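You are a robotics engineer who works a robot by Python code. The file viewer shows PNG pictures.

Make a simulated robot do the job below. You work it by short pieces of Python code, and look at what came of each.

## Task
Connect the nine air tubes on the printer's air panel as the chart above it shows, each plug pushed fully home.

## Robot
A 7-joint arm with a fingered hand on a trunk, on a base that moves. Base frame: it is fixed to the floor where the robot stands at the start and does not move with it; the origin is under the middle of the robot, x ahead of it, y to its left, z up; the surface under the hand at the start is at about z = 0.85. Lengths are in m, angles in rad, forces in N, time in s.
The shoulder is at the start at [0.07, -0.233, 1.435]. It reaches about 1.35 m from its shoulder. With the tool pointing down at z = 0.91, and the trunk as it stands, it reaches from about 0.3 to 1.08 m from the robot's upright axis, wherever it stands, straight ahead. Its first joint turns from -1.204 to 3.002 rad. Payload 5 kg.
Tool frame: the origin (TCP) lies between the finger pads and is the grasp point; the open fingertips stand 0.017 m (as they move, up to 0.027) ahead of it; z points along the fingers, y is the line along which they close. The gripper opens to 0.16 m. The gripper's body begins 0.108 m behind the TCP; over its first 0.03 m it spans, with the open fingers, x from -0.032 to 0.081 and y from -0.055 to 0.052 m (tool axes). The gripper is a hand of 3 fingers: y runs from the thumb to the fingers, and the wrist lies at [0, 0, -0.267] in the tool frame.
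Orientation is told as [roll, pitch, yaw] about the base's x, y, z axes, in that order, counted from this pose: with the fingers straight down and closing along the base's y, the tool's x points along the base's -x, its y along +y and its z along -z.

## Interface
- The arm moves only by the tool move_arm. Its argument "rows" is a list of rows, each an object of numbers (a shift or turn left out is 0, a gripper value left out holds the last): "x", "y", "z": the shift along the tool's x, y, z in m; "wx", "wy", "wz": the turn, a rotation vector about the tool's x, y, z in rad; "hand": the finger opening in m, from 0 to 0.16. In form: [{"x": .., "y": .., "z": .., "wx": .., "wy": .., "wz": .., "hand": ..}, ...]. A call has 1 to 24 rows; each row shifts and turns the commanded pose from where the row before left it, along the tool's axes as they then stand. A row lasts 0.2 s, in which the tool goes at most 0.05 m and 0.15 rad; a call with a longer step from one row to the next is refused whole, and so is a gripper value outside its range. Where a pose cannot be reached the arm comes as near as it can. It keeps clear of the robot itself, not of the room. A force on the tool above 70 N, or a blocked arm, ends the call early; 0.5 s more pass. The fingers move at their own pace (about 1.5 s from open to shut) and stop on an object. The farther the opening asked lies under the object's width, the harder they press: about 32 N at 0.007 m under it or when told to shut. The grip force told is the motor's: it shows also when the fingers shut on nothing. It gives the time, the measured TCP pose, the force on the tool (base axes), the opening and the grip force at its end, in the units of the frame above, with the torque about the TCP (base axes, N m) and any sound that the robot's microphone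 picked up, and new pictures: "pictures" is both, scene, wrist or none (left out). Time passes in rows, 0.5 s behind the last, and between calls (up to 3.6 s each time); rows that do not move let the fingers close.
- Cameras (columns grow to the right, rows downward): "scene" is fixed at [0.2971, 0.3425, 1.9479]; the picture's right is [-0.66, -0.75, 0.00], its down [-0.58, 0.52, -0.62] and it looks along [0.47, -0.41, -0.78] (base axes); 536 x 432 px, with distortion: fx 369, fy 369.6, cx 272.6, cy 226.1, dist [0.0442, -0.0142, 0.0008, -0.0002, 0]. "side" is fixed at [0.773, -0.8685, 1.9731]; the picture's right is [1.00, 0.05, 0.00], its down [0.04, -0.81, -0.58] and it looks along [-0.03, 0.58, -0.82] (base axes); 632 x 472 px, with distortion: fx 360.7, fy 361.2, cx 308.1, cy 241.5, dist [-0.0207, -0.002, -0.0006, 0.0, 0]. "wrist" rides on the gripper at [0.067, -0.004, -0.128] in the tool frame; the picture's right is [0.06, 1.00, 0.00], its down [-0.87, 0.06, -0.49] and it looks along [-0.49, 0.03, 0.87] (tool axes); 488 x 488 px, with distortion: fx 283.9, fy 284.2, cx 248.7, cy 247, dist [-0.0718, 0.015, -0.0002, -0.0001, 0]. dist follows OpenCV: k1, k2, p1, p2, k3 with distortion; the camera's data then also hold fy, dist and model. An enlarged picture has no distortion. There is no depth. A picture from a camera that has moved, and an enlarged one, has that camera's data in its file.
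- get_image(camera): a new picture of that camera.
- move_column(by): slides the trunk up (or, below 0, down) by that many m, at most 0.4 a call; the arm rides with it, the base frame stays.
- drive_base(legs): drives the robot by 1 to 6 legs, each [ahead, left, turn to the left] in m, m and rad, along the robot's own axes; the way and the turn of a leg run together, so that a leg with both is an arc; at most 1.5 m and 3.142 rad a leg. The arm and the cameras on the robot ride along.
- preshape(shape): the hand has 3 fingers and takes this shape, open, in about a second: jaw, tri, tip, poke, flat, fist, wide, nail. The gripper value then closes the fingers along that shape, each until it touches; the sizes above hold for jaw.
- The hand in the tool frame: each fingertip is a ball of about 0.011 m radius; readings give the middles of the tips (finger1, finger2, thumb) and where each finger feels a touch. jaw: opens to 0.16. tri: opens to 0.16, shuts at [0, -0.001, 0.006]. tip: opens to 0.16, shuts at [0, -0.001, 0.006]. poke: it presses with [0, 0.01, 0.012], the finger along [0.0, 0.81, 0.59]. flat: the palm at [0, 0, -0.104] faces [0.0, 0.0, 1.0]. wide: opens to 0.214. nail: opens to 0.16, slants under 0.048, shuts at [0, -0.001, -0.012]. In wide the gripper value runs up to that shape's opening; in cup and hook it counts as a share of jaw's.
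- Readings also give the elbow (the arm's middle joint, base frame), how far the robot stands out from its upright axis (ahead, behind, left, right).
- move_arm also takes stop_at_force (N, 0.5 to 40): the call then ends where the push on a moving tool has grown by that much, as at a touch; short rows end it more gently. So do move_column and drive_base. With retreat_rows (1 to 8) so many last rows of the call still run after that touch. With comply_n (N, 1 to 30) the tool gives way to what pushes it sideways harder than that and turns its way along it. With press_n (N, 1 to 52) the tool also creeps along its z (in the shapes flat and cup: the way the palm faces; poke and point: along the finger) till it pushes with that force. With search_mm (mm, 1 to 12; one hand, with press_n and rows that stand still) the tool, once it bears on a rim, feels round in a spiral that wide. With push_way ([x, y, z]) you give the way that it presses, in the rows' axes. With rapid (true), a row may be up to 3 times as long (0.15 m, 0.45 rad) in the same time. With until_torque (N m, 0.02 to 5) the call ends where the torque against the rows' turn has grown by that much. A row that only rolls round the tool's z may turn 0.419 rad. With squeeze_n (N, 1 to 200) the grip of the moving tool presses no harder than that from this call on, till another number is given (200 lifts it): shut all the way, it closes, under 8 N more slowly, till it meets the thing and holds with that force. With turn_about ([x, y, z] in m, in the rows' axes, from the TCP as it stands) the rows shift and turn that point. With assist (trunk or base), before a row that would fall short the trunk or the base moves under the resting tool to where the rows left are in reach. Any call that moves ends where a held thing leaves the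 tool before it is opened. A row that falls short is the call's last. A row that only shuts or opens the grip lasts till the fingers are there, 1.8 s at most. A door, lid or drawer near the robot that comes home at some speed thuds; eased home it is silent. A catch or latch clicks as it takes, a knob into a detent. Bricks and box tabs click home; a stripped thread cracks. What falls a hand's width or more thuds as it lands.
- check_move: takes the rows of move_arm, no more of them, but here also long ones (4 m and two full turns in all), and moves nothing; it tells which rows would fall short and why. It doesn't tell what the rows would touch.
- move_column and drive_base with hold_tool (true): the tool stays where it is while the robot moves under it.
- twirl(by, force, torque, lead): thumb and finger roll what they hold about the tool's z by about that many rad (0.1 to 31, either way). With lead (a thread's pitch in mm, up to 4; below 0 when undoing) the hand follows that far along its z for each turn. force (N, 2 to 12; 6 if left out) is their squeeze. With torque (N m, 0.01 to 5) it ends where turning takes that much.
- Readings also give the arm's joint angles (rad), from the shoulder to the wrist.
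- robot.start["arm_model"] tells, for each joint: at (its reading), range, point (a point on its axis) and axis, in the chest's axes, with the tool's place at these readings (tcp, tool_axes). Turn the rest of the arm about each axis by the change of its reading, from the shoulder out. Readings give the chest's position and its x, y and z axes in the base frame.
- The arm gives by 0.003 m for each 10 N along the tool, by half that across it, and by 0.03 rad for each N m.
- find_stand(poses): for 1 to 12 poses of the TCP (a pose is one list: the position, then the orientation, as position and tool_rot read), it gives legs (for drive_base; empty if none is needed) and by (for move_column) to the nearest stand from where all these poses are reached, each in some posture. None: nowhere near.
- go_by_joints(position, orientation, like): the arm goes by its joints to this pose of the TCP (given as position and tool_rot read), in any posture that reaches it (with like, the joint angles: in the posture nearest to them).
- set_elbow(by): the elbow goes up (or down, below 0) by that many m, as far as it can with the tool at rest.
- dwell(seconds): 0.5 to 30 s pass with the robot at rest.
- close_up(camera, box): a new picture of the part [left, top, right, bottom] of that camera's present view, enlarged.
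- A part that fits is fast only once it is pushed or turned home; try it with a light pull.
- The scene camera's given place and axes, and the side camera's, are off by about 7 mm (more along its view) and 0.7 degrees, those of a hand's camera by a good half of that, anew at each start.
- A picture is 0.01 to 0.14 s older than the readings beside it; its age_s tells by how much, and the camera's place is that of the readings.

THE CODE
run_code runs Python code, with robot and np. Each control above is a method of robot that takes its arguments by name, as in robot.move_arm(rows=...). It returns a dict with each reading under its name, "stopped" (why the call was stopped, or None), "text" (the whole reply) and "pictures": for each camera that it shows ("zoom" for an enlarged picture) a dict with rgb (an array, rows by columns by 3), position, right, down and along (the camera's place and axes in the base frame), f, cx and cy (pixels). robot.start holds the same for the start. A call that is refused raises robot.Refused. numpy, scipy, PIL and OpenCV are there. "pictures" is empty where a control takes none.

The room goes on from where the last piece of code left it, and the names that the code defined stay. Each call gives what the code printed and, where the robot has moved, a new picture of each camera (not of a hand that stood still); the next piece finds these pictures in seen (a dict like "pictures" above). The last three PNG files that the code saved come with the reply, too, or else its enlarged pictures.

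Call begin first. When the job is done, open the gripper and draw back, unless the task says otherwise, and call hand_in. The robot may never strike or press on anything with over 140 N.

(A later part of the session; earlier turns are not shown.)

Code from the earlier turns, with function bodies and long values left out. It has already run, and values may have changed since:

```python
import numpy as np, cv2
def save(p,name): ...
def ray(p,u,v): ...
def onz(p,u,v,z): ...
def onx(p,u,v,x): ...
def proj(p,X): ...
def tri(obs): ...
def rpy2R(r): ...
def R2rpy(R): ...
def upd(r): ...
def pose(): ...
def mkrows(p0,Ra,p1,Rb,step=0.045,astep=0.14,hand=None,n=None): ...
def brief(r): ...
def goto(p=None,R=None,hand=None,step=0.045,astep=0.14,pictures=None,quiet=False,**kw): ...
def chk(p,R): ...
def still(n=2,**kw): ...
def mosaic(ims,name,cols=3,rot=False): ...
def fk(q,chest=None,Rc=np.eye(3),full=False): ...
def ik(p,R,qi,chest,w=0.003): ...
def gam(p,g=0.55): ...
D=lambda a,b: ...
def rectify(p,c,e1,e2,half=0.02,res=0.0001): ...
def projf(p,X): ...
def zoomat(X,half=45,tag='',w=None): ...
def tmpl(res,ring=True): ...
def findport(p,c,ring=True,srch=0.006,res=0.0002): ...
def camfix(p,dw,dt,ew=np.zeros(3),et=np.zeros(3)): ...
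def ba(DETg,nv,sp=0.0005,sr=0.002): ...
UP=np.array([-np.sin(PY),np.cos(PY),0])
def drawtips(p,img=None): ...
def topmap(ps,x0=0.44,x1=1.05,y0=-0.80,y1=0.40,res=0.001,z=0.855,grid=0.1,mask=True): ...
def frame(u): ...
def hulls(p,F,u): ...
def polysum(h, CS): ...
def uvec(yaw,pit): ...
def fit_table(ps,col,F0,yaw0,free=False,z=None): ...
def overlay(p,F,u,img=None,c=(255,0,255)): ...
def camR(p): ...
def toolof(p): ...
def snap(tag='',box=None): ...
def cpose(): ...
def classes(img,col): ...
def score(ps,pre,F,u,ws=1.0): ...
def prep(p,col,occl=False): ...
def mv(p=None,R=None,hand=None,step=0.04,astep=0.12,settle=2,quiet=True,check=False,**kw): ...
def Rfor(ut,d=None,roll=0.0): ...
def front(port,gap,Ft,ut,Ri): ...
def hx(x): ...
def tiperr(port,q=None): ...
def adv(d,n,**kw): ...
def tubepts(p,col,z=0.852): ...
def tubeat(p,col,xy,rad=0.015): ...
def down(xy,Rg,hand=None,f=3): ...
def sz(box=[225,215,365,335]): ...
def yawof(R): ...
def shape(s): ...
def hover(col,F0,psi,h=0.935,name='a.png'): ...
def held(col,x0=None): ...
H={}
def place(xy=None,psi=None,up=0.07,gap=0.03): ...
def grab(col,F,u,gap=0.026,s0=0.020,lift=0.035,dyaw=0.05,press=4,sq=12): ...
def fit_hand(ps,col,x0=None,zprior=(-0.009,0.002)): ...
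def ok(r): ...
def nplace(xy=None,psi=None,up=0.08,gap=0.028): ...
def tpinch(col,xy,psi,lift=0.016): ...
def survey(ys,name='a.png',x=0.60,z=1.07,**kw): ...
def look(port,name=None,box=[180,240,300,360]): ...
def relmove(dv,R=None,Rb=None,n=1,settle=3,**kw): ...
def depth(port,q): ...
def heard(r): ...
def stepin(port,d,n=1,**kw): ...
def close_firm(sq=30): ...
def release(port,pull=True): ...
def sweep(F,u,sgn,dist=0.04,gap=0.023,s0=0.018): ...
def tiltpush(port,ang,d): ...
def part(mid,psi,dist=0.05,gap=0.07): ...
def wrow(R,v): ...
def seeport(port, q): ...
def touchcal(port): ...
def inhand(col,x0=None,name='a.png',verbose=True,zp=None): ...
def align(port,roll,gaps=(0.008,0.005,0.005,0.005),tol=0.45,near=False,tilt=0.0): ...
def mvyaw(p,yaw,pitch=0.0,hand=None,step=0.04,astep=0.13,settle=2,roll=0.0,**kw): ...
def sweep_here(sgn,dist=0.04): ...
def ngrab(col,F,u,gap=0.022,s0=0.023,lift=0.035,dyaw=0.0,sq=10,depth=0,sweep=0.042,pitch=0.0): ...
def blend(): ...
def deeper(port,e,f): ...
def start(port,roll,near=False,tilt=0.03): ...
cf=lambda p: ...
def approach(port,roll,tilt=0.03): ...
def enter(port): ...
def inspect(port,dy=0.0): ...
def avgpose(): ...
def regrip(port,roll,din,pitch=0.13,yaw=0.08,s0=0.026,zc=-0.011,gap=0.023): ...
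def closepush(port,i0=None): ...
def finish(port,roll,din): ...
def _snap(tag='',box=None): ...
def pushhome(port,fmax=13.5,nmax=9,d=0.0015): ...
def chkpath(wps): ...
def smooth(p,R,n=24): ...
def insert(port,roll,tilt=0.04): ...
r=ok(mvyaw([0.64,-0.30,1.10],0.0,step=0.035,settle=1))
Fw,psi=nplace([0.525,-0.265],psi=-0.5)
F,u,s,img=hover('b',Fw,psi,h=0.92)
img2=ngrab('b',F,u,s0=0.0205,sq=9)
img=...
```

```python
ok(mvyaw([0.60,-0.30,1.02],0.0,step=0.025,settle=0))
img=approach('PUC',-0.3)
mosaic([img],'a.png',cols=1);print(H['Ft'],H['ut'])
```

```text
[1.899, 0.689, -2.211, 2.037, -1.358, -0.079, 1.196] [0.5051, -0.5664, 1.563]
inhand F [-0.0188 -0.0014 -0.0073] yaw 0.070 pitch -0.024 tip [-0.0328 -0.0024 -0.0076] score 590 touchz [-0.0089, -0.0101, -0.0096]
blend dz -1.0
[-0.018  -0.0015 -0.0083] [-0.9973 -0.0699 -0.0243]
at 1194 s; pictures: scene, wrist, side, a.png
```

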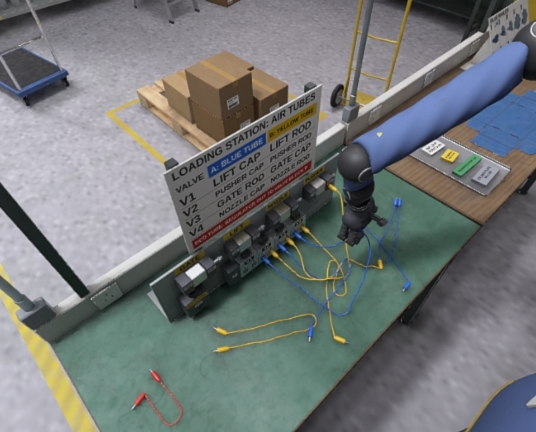

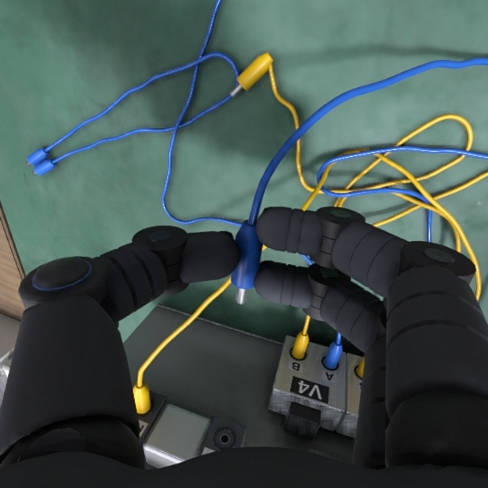

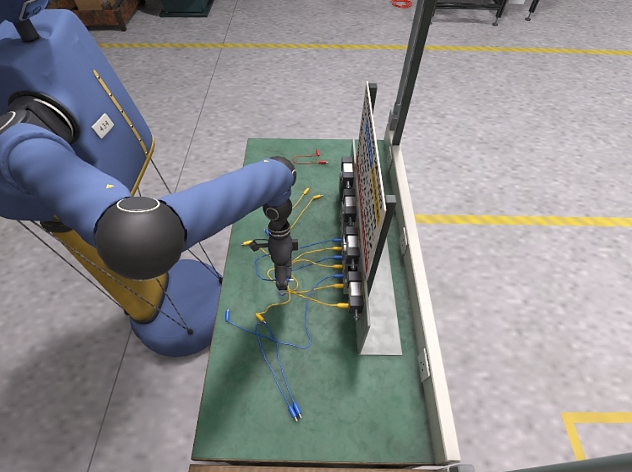

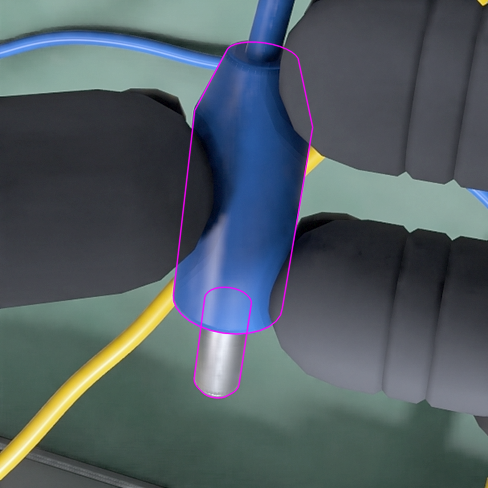

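```python
ims,e,f=start('PUC',-0.3,tilt=0.04);mosaic([gam(i,0.8) for i in ims],'b.png',cols=2);print(e,f)
```

```text
tip [-13.89  -0.57   0.71] off [ 0.1 -1.4  0.4] sc 0.87 dir [ 0.999 -0.001  0.042] [-0.01, 0.1, -0.14]
tip [-8.19 -0.15  0.41] off [-1.2  0.1 -1.2] sc 0.86 dir [ 0.999 -0.001  0.042] [0.28, 0.16, 0.05]
d [ 1.8 -0.8 -1.4] F [-1.1, -0.5, -0.5] T [-0.05, -0.01, -0.02] gf 8.5 stopped in row 11: []
d [ 2.  -0.7 -1.1] F [-3.23, -0.08, -0.12] T [-0.01, 0.0, 0.01] gf 9.5  []
touch: tip on face at [-0.  -0.2  1.1] tool [-0.03   -0.0025 -0.011 ] sc 0.66
tip [-3.45  1.17  2.42] off None sc 0.68 dir [ 0.999 -0.002  0.043] None
tip [-8.05 -1.52 -1.91] off [-0.6  0.1 -0.6] sc 0.75 dir [ 1.    -0.002  0.03 ] [0.06, -0.05, -0.18]
tip [-6.47  0.81  0.1 ] off [0.1 0.4 0. ] sc 0.74 dir [0.999 0.008 0.041] [-0.31, 0.48, -0.03]
tip [-3.76 -0.2  -0.54] off None sc 0.57 dir [0.999 0.007 0.039] [0.18, -0.49, -0.35]
d [-0.8 -0.9  1.5] F [-3.0, -0.3, -0.5] T [0.02, -0.03, -0.01] gf 9.0 stopped in row 6:  []
d [-0.7 -0.8  1.7] F [-4.07, -0.2, -0.18] T [0.03, -0.03, 0.0] gf 8.9  []
touch: tip on face at [ 0.  -0.9  1. ] tool [-0.0306 -0.0025 -0.0102] sc 0.67
tip [-3.88 -0.32  0.71] off None sc 0.63 dir [0.999 0.009 0.041] None
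tip [-7.19 -1.05 -0.73] off [-1.1 -1.2 -0.8] sc 0.81 dir [ 0.999 -0.     0.04 ] [-0.09, -0.29, -0.06]
tip [-7.04 -0.63  0.32] off [-1.3 -0.3 -1.2] sc 0.77 dir [ 0.999 -0.002  0.039] [-0.34, 0.26, -0.09]
d [0.5 1.2 1.4] F [-1.0, 0.1, -0.2] T [0.03, -0.04, 0.03] gf 9.1 stopped in row 8:  []
d [ 0.2 -0.6  0.7] F [-0.56, 0.96, -0.18] T [-0.01, 0.01, -0.02] gf 6.1  []
d [ 2.8 -1.   0.4] F [-0.79, 1.05, 0.03] T [-0.03, -0.06, 0.01] gf 6.2  []
d [3.6 0.  0.7] F [-4.28, 0.51, -0.03] T [-0.02, -0.03, 0.03] gf 9.5  []
d [ 3.6 -1.   0.8] F [-7.0, 0.88, 0.03] T [-0.06, -0.06, 0.02] gf 8.9  []
[ 3.598  -1.0346  0.8024] 6.975074901760675
at 1217 s; pictures: scene, wrist, side, b.png
```

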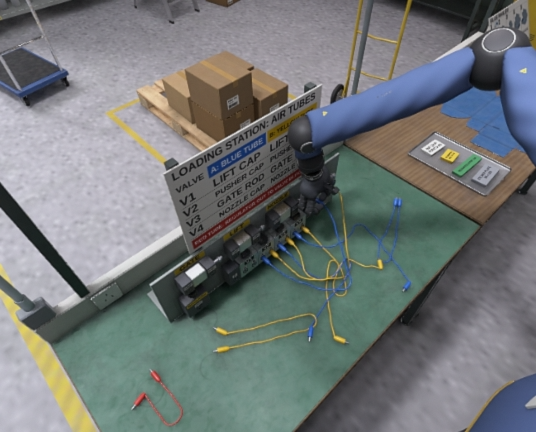

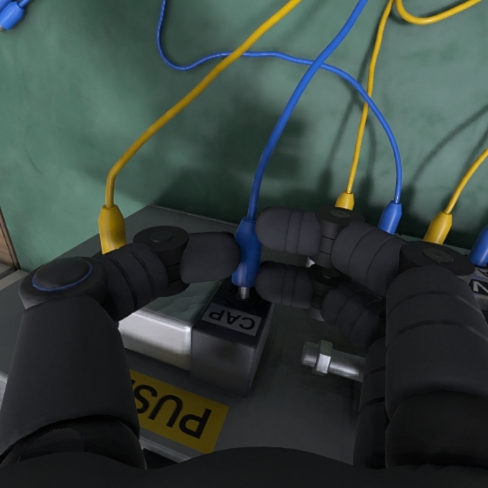

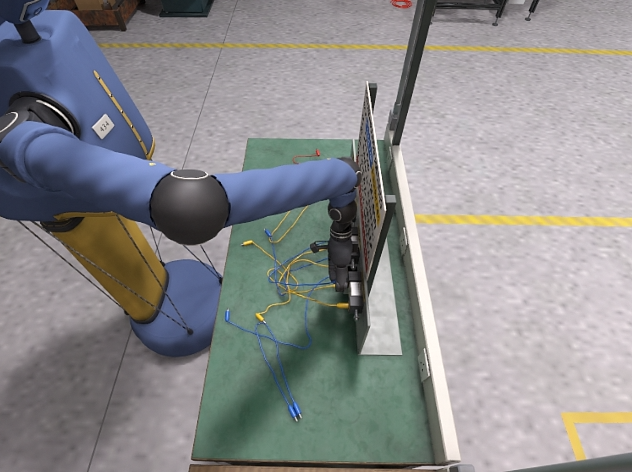

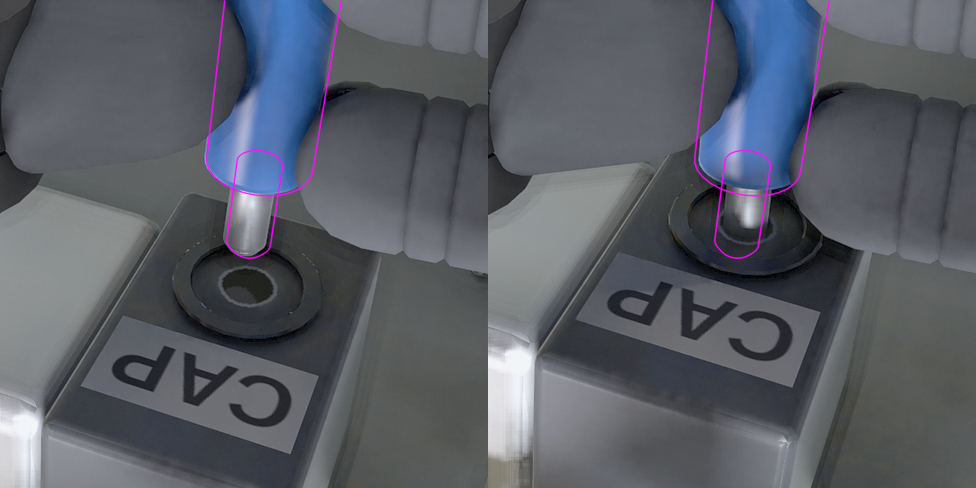

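```python
r,i0,e,f=stepin('PUC',-0.0018)
r=upd(robot.move_arm(rows=[{'hand':0.0}]+[{'x':0}]*3,squeeze_n=1.2));print(r['grip_force'],r.get('mean force'),r.get('touch'))
r,i1,e,f=stepin('PUC',-0.002,n=2)
r,i2,e,f=stepin('PUC',-0.002,n=2)
mosaic([gam(i,0.8) for i in [i0,i1,i2]],'a.png')
```

```text
d [ 3.4 -1.2  0.7] F [-2.52, 0.87, 1.06] T [-0.01, -0.03, 0.04] gf 8.8  []
1.9 [-2.3, 1.62, 1.46] [[0.0086, 0.0048, -0.0029], [-0.0159, 0.0052, -0.0105], [-0.0013, -0.0071, -0.0094]]
d [ 4.6 -0.7  0.5] F [0.81, 0.1, 0.95] T [0.01, -0.01, 0.04] gf 1.0  []
d [0.4 0.1 1.9] F [0.35, 0.5, 0.58] T [-0.01, 0.02, 0.0] gf 1.4  []
at 1221 s; pictures: scene, wrist, side, a.png
```

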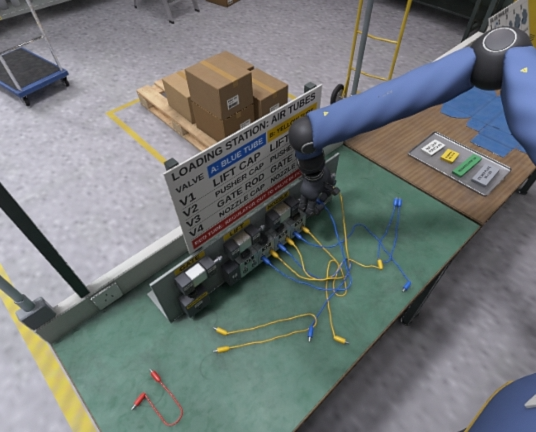

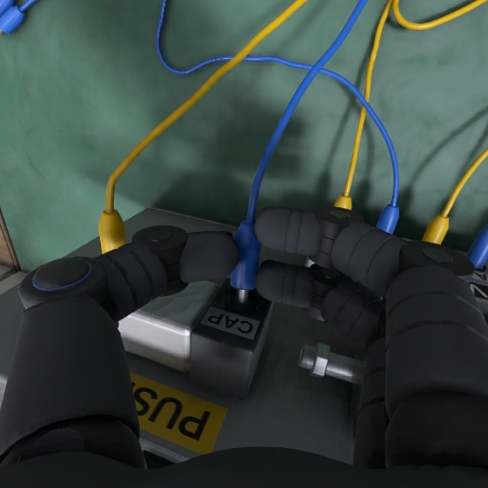

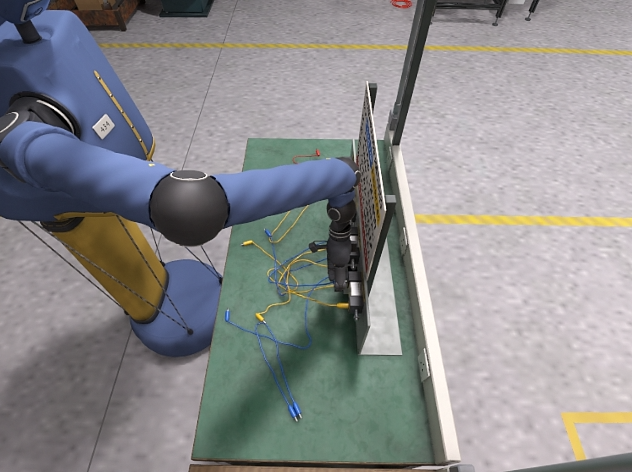

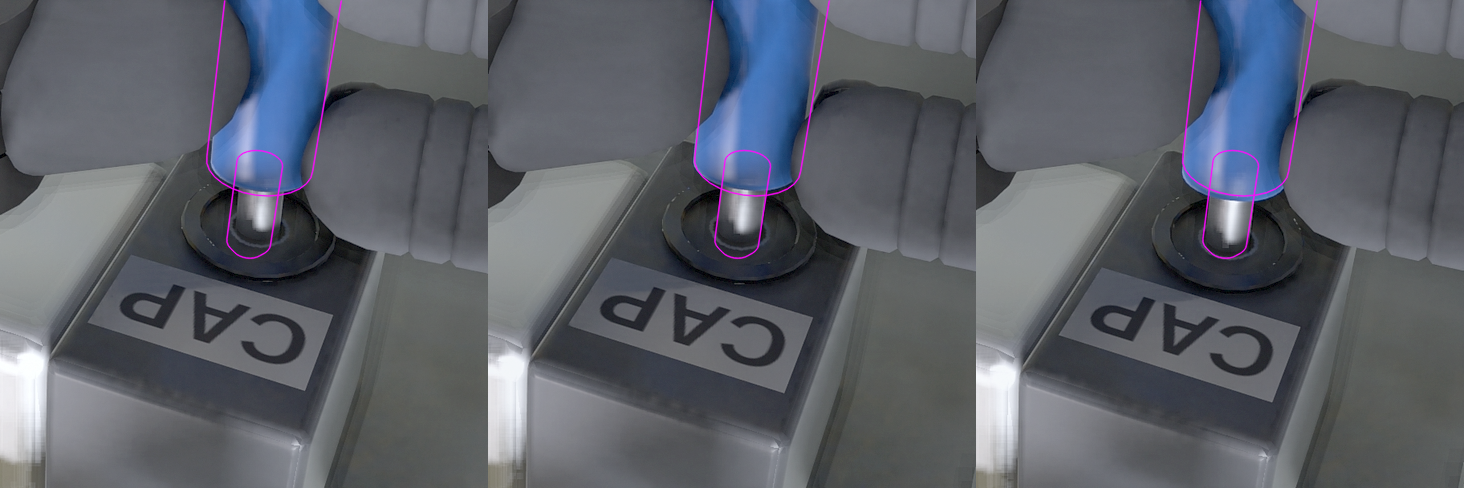

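```python
r,i0,e,f=stepin('PUC',-0.003,n=2)
r=upd(robot.move_arm(rows=[{'hand':0.0}]+[{'x':0}]*3,squeeze_n=9));print(r['grip_force'],r.get('mean force'),r.get('touch'))
q,i1=look('PUC')
mosaic([gam(i,0.8) for i in [i0,i1]],'a.png')
```

```text
d [-2.1  0.9  0.5] F [0.2, 0.27, 0.77] T [0.01, -0.04, 0.0] gf 1.3  []
9.0 [0.39, 0.17, 0.18] [[0.0091, 0.0029, -0.0028], [-0.0149, 0.005, -0.0081], [-0.0015, -0.007, -0.0035]]
at 1223 s; pictures: scene, wrist, side, a.png
```

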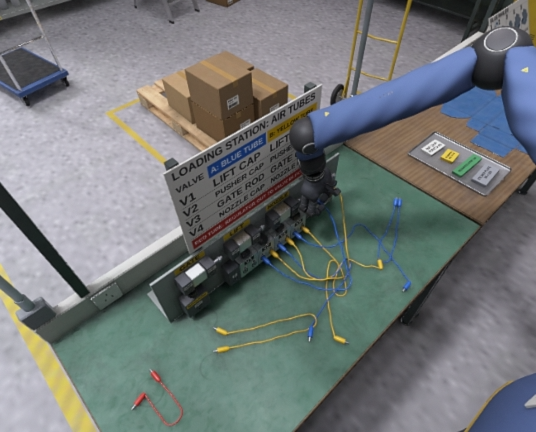

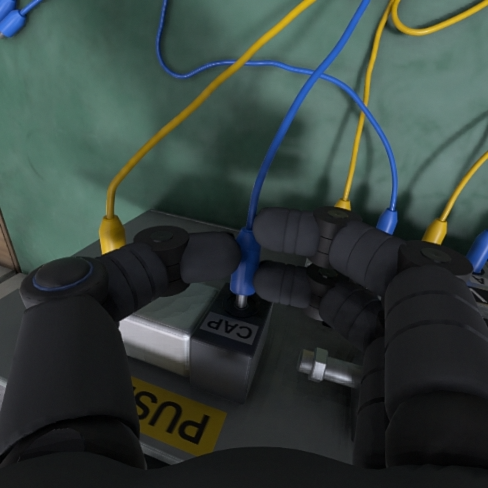

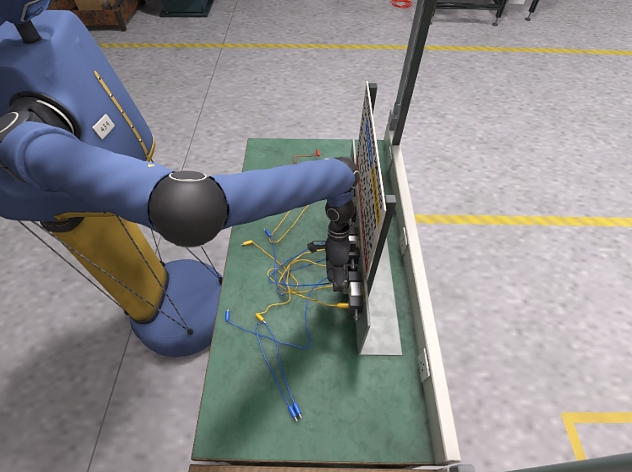

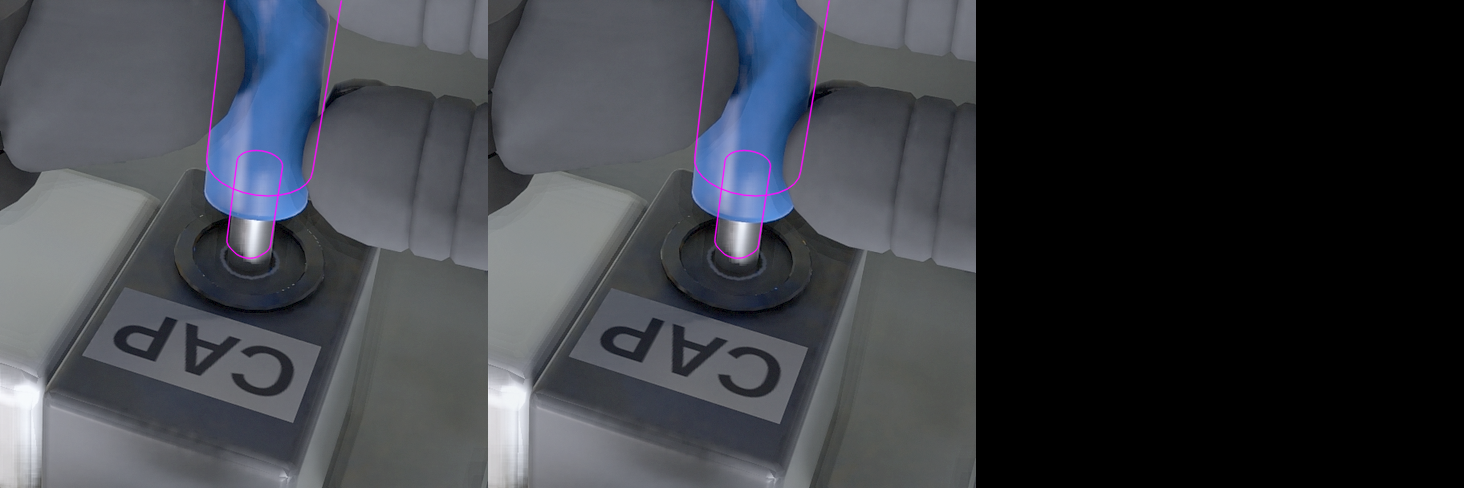

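```python
H['Ft']=H['Ft']+0.0055*H['ut']
ims=[]
for k in range(3):
    r,img,e,f=stepin('PUC',0.0018);ims.append(img);print(r.get('touch'))
    if f>6 or e[0]>7.5: break
mosaic([gam(i,0.8) for i in ims],'a.png')
```

```text
d [3.5 1.3 0.5] F [-2.87, 0.47, -0.44] T [-0.01, 0.0, 0.03] gf 9.3  []
[[0.009, 0.0043, -0.0034], [-0.0144, 0.0055, -0.0086], [-0.0004, -0.0069, -0.0045]]
d [3.8 1.4 0. ] F [-6.66, 0.46, 0.12] T [0.02, -0.06, 0.06] gf 9.2  []
[[0.0095, 0.0037, -0.0032], [-0.0146, 0.0054, -0.0078], [-0.0008, -0.0069, -0.0056]]
at 1225 s; pictures: scene, wrist, side, a.png
```

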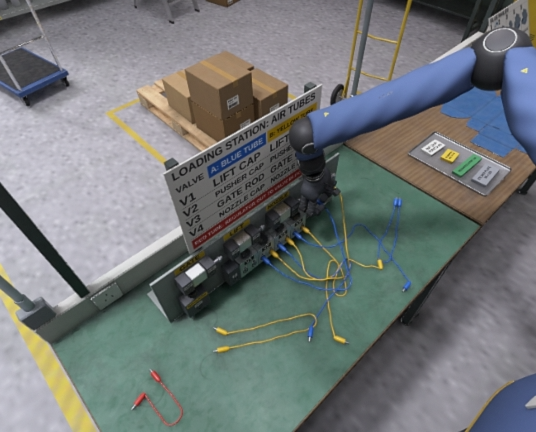

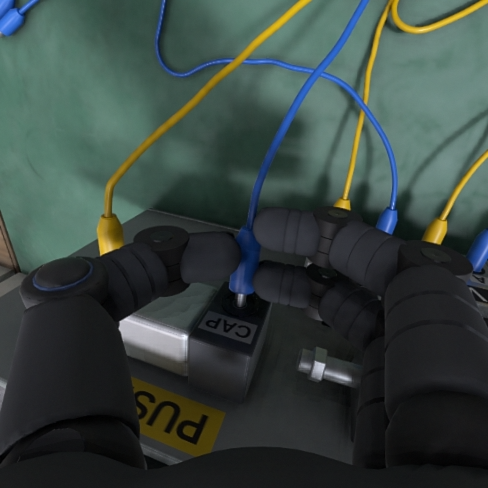

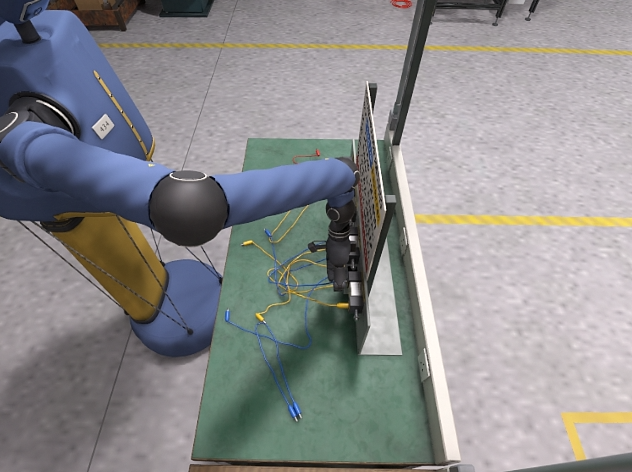

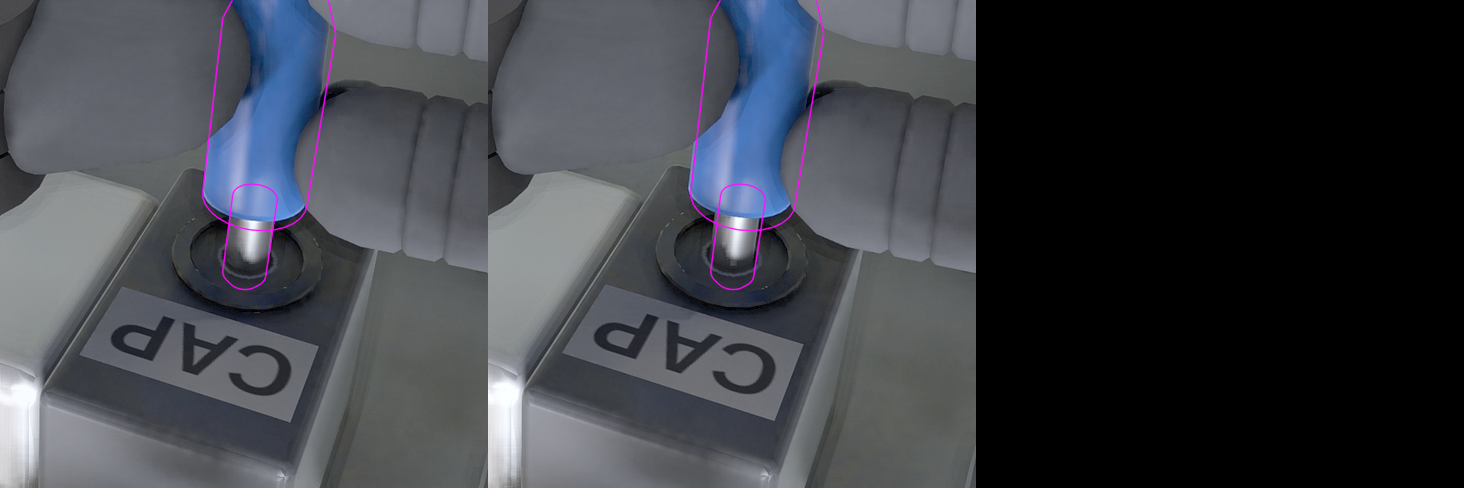

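```python
ims=[]
r,img,e,f=stepin('PUC',-0.0015)
for k in range(3):
    r=relmove(np.array([0,0,0.002])-UP*0.0003,n=2,settle=3);q,img=look('PUC');ims.append(img)
    print(depth('PUC',q).round(1),r.get('mean force'),r['wrist_torque'],r.get('touch'))
    if r['mean force'][2]<-2.5: break
mosaic([gam(i,0.8) for i in ims],'a.png')
```

```text
d [3.6 1.3 0.2] F [-3.09, 1.04, 0.05] T [-0.01, -0.02, 0.01] gf 9.1  []
[4.6 0.4 0.7] [-5.01, 1.22, -0.17] [0.0, -0.01, 0.02] [[0.0086, 0.0036, -0.0025], [-0.0153, 0.0055, -0.008], [-0.0022, -0.0065, -0.0049]]
[ 4.5 -1.   4. ] [-1.93, 0.71, -0.92] [-0.02, 0.03, 0.0] [[0.0088, 0.0044, -0.0018], [-0.0131, 0.0053, -0.0052], [-0.004, -0.0068, -0.0043]]
[4.4 0.9 6.4] [-2.05, 0.5, -1.29] [0.01, 0.05, 0.04] [[0.0089, 0.0045, -0.0027], [-0.0132, 0.0047, -0.0044], [-0.0001, -0.007, -0.0023]]
at 1229 s; pictures: scene, wrist, side, a.png
```

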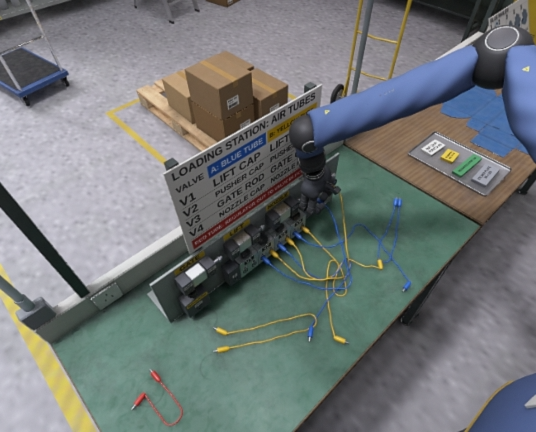

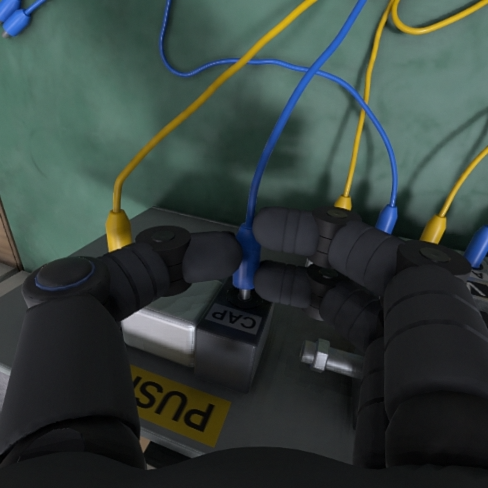

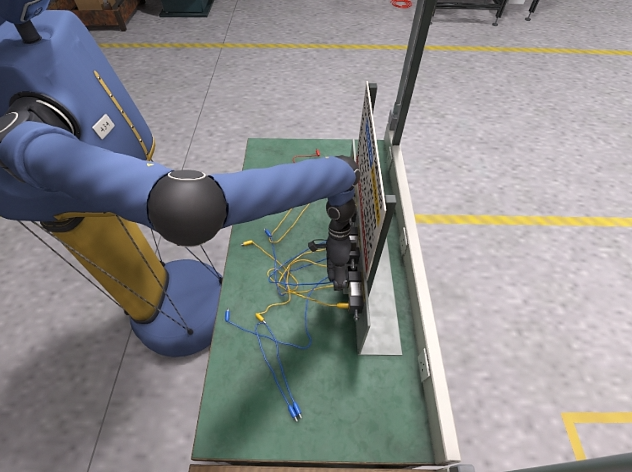

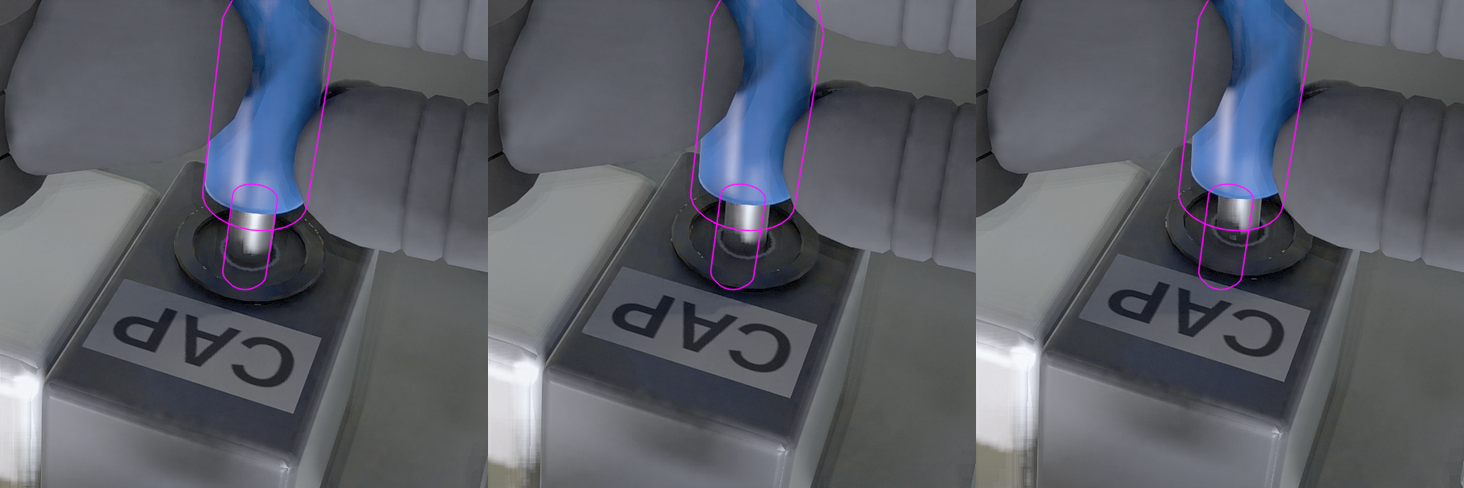

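```python
ims=[]
for k in range(3):
    r,img,e,f=stepin('PUC',0.0015);ims.append(img);print(r.get('touch'))
    if f>5.5 or e[0]>7.5: break
mosaic([gam(i,0.8) for i in ims],'a.png')
```

```text
d [ 6.3 -0.1  7.3] F [-3.73, 0.31, -0.75] T [0.02, 0.04, 0.03] gf 9.0  []
[[0.009, 0.0032, -0.0021], [-0.0122, 0.006, -0.003], [-0.001, -0.0071, -0.0032]]
d [ 8.4 -0.3  8. ] F [-4.61, 1.49, -0.29] T [-0.01, 0.02, 0.03] gf 8.8  []
[[0.0098, 0.0037, -0.0026], [-0.0136, 0.0052, -0.0026], [-0.0006, -0.0068, -0.0029]]
at 1231 s; pictures: scene, wrist, side, a.png
```

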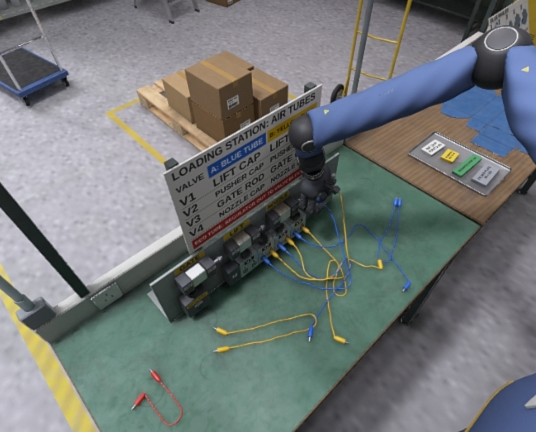

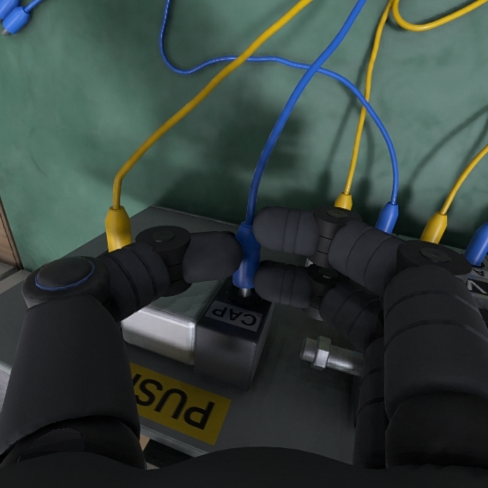

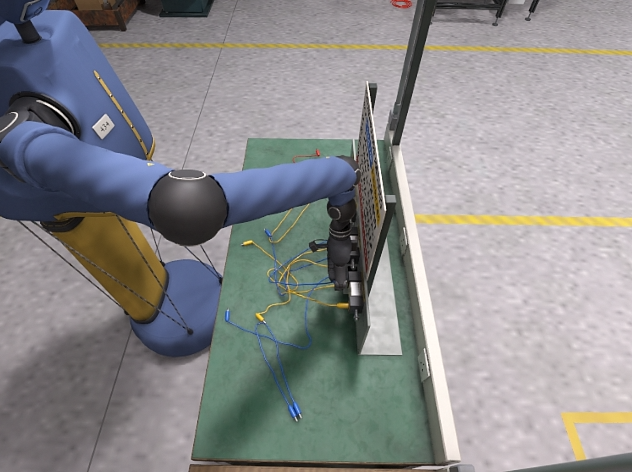

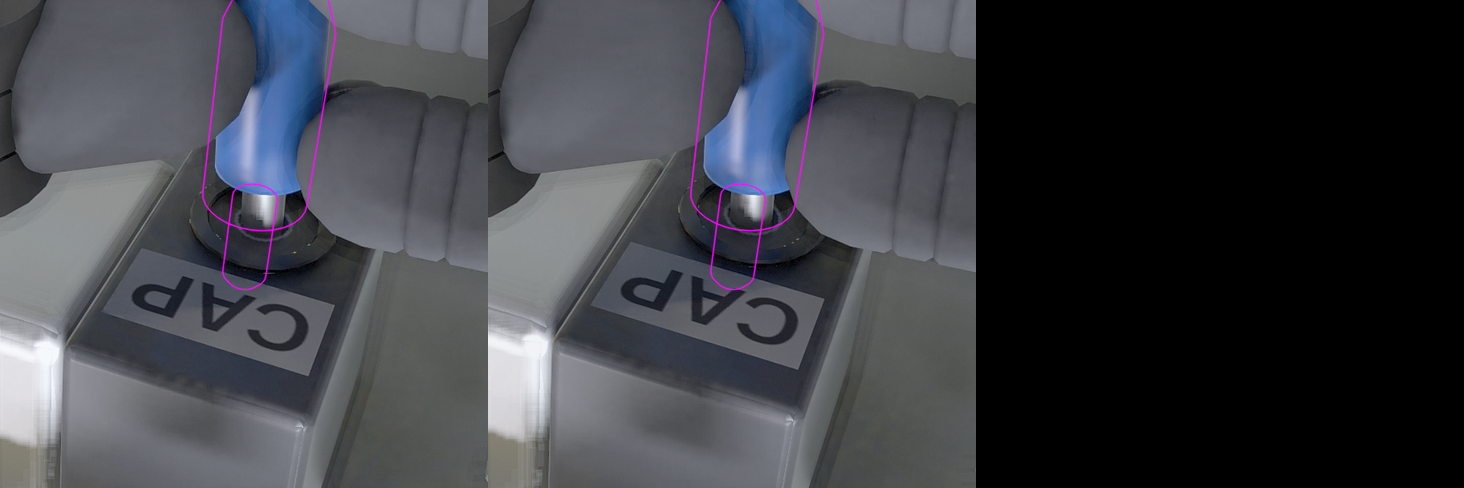

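```python
sn=finish('PUC',-0.3,0.0075)
```

```text
regrip pose [ 8.6 -0.1  1.7] [-0.27, -0.02, -0.25] None
closed [-0.21, 0.35, 0.02] [0.03, -0.03, 0.02] 4.7 [[0.0149, 0.0106, -0.0131], [-0.0147, 0.0136, -0.0111], [-0.0004, -0.0166, -0.0141]] [[0.0086, 0.0042, -0.0086], [-0.0151, 0.0061, -0.0077], [0.0002, -0.0072, -0.009]]
d [ 9.  -0.2  1.7] F [-4.47, 0.0, 0.23] T [-0.01, -0.05, 0.0] gf 5.0  []
d [ 9.  -0.9  0.3] F [-5.74, -0.31, 0.6] T [0.08, -0.04, -0.02] gf 4.8  []
d [10.1 -0.2  2.1] F [-8.5, 0.5, 0.77] T [0.02, -0.1, 0.03] gf 4.3  []
d [10.5 -0.2  2.2] F [-9.81, 0.57, 1.24] T [0.0, -0.04, 0.0] gf 5.5  []
d [13.6 -0.4  1.5] F [-8.72, 0.44, 2.51] T [-0.02, -0.05, -0.02] gf 5.6  []
d [15.7  0.2  2.1] F [-10.14, 1.63, 3.24] T [0.01, -0.07, 0.01] gf 7.8  []
d [15.7  0.3  1.7] F [-13.92, 0.85, 6.86] T [0.0, -0.1, -0.02] gf 8.0  []
d [16.3  1.   1.6] F [-16.38, 1.24, 6.98] T [0.04, -0.07, -0.01] gf 7.2  []
d [18.3  1.3  1.5] F [-17.53, 1.61, 7.2] T [-0.01, -0.09, 0.01] gf 8.4  []
d [20.   1.5  1.4] F [-21.57, 2.61, 7.51] T [-0.01, -0.16, 0.01] gf 8.8  []
snapped False
at 1247 s; pictures: scene, wrist, side, a.png
```

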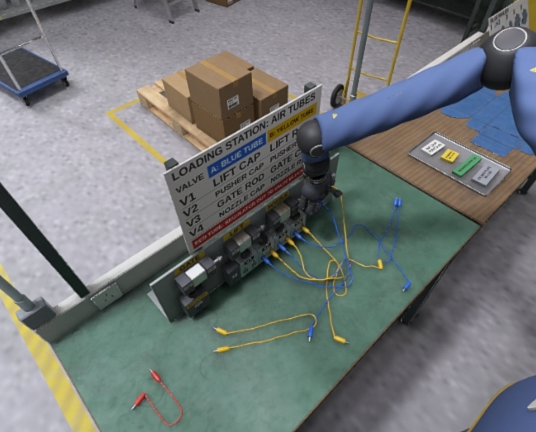

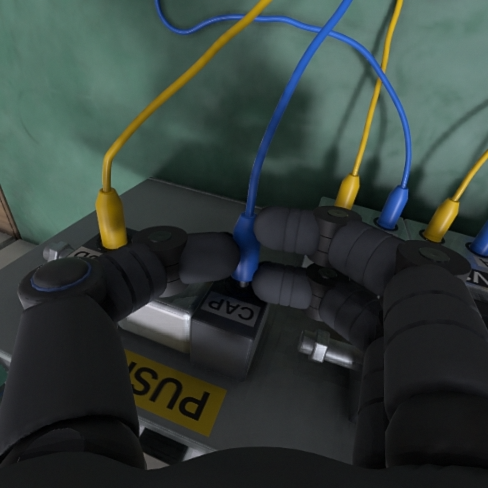

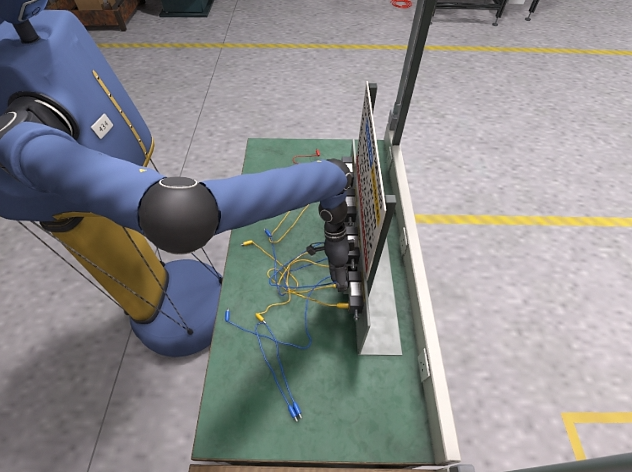

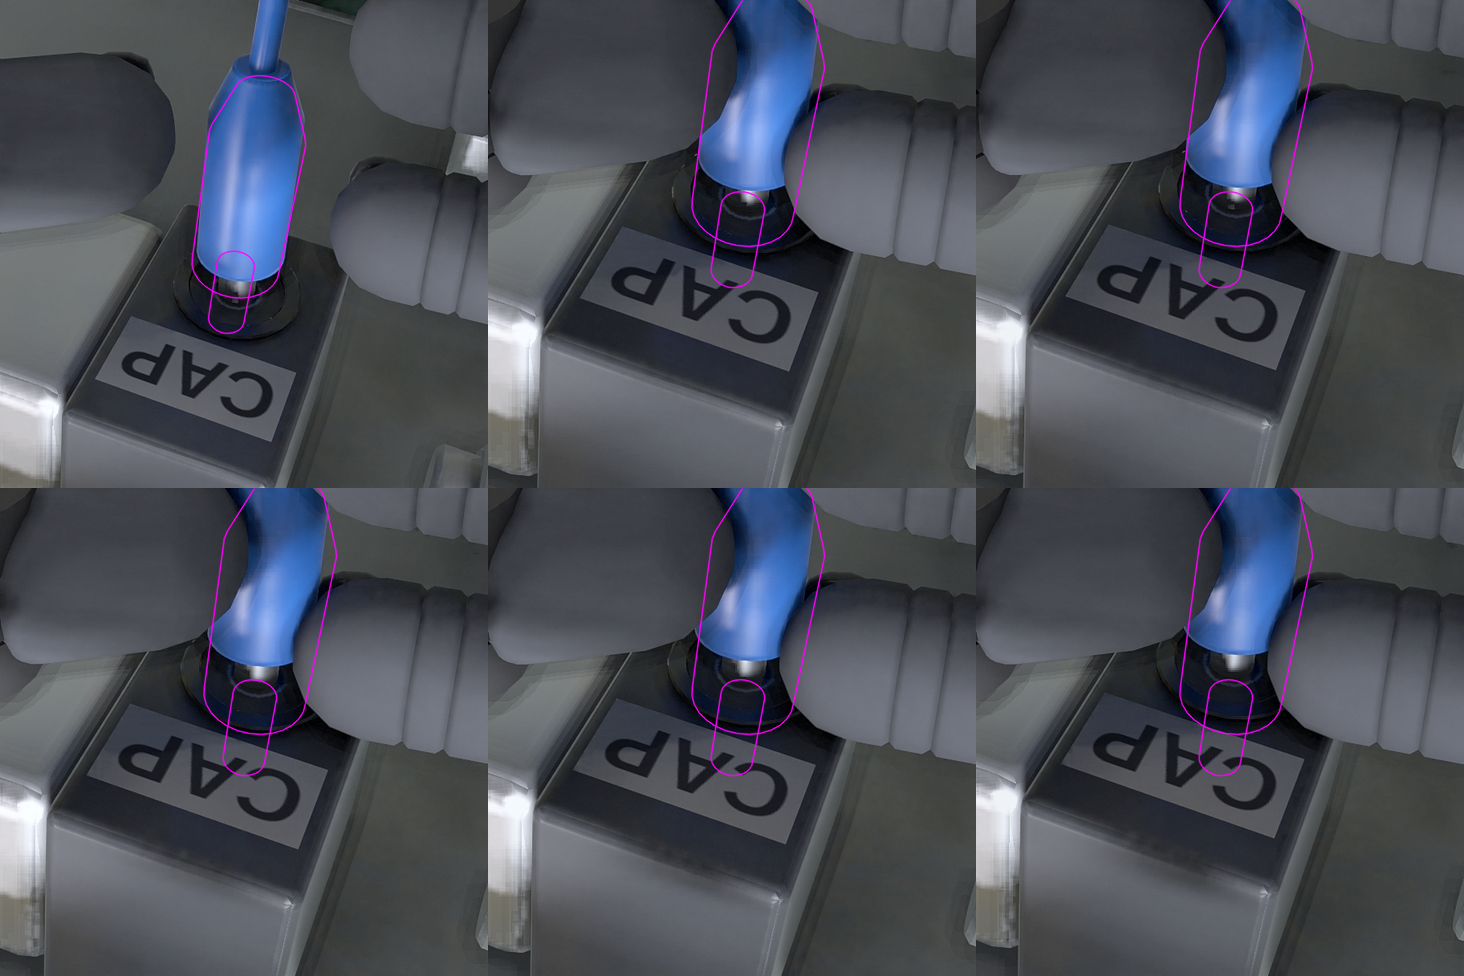

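```python
r,img,e,f=stepin('PUC',-0.008,n=3)
i0=regrip('PUC',-0.3,0.009,zc=-0.0135)
close_firm(26)
q,i1=look('PUC')
mosaic([i0,i1],'a.png',cols=2)
```

```text
d [17.5  2.4  2.6] F [-0.09, 3.63, 5.7] T [-0.02, 0.06, -0.01] gf 8.4  []
regrip pose [ 8.5  0.6 -0.6] [-0.75, 0.29, -0.19] None
closed [-0.39, 0.13, -0.02] [0.0, -0.01, 0.01] 17.9 [[0.0151, 0.0069, -0.0101], [-0.0152, 0.0131, -0.0119], [0.0001, -0.0171, -0.0129]] [[0.0074, 0.003, -0.0112], [-0.0154, 0.0045, -0.0123], [0.0003, -0.0079, -0.0131]]
at 1255 s; pictures: scene, wrist, side, a.png
```

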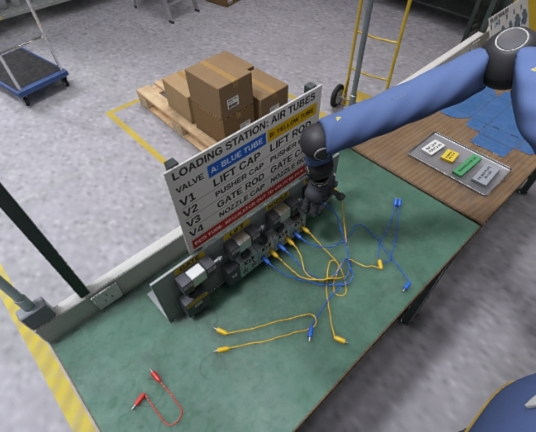

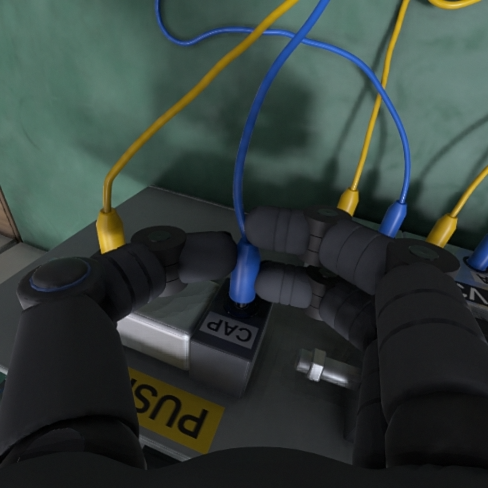

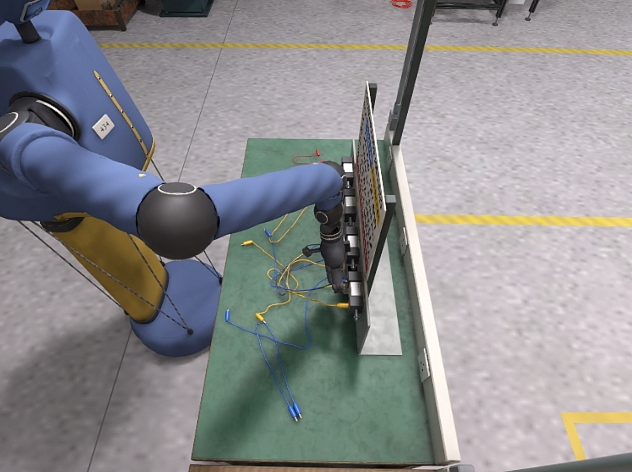

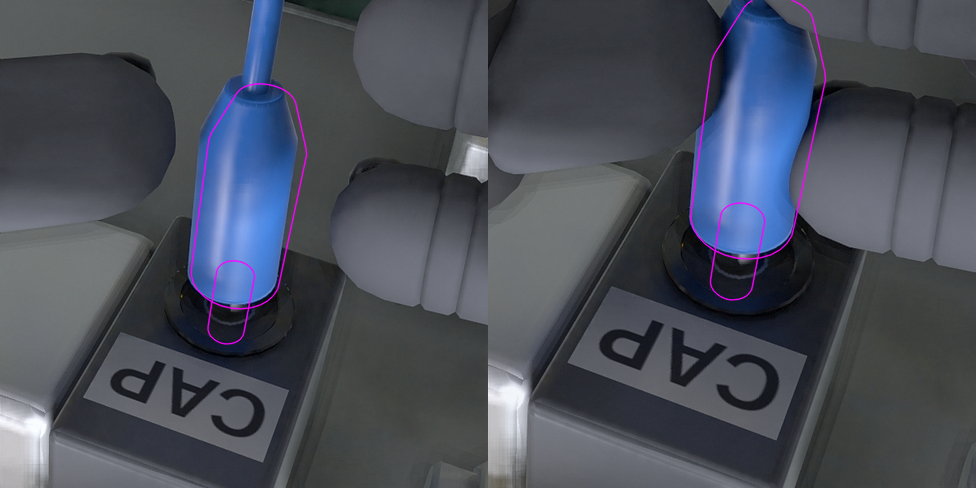

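```python
def pushfin(port):
    sn,ims,f=pushhome(port,nmax=12,d=0.0016);print('snapped',sn)
    if sn:
        i1=release(port);i2=inspect(port);mosaic([i1,i2],'a.png',cols=2)
    else: mosaic(ims[-6:],'a.png')
    return sn
pushfin('PUC')
```

```text
d [10.2 -0.3  0.2] F [-6.2, 0.55, 0.27] T [0.01, -0.07, 0.02] gf 26.0  []
d [10.5 -0.4  0.2] F [-10.27, 0.76, 0.27] T [-0.06, -0.07, 0.04] gf 26.2  []
d [ 9.8  1.4 -0.3] F [-14.28, 0.56, 0.55] T [0.0, -0.13, 0.05] gf 26.4  []
d [10.2  1.8 -0.4] F [-17.13, -1.1, 1.33] T [0.03, -0.25, 0.03] gf 25.9  []
d [10.3  1.3 -1.1] F [-20.7, 0.06, 1.61] T [0.04, -0.22, 0.04] gf 25.6  []
snapped False
at 1260 s; pictures: scene, wrist, side, a.png
```

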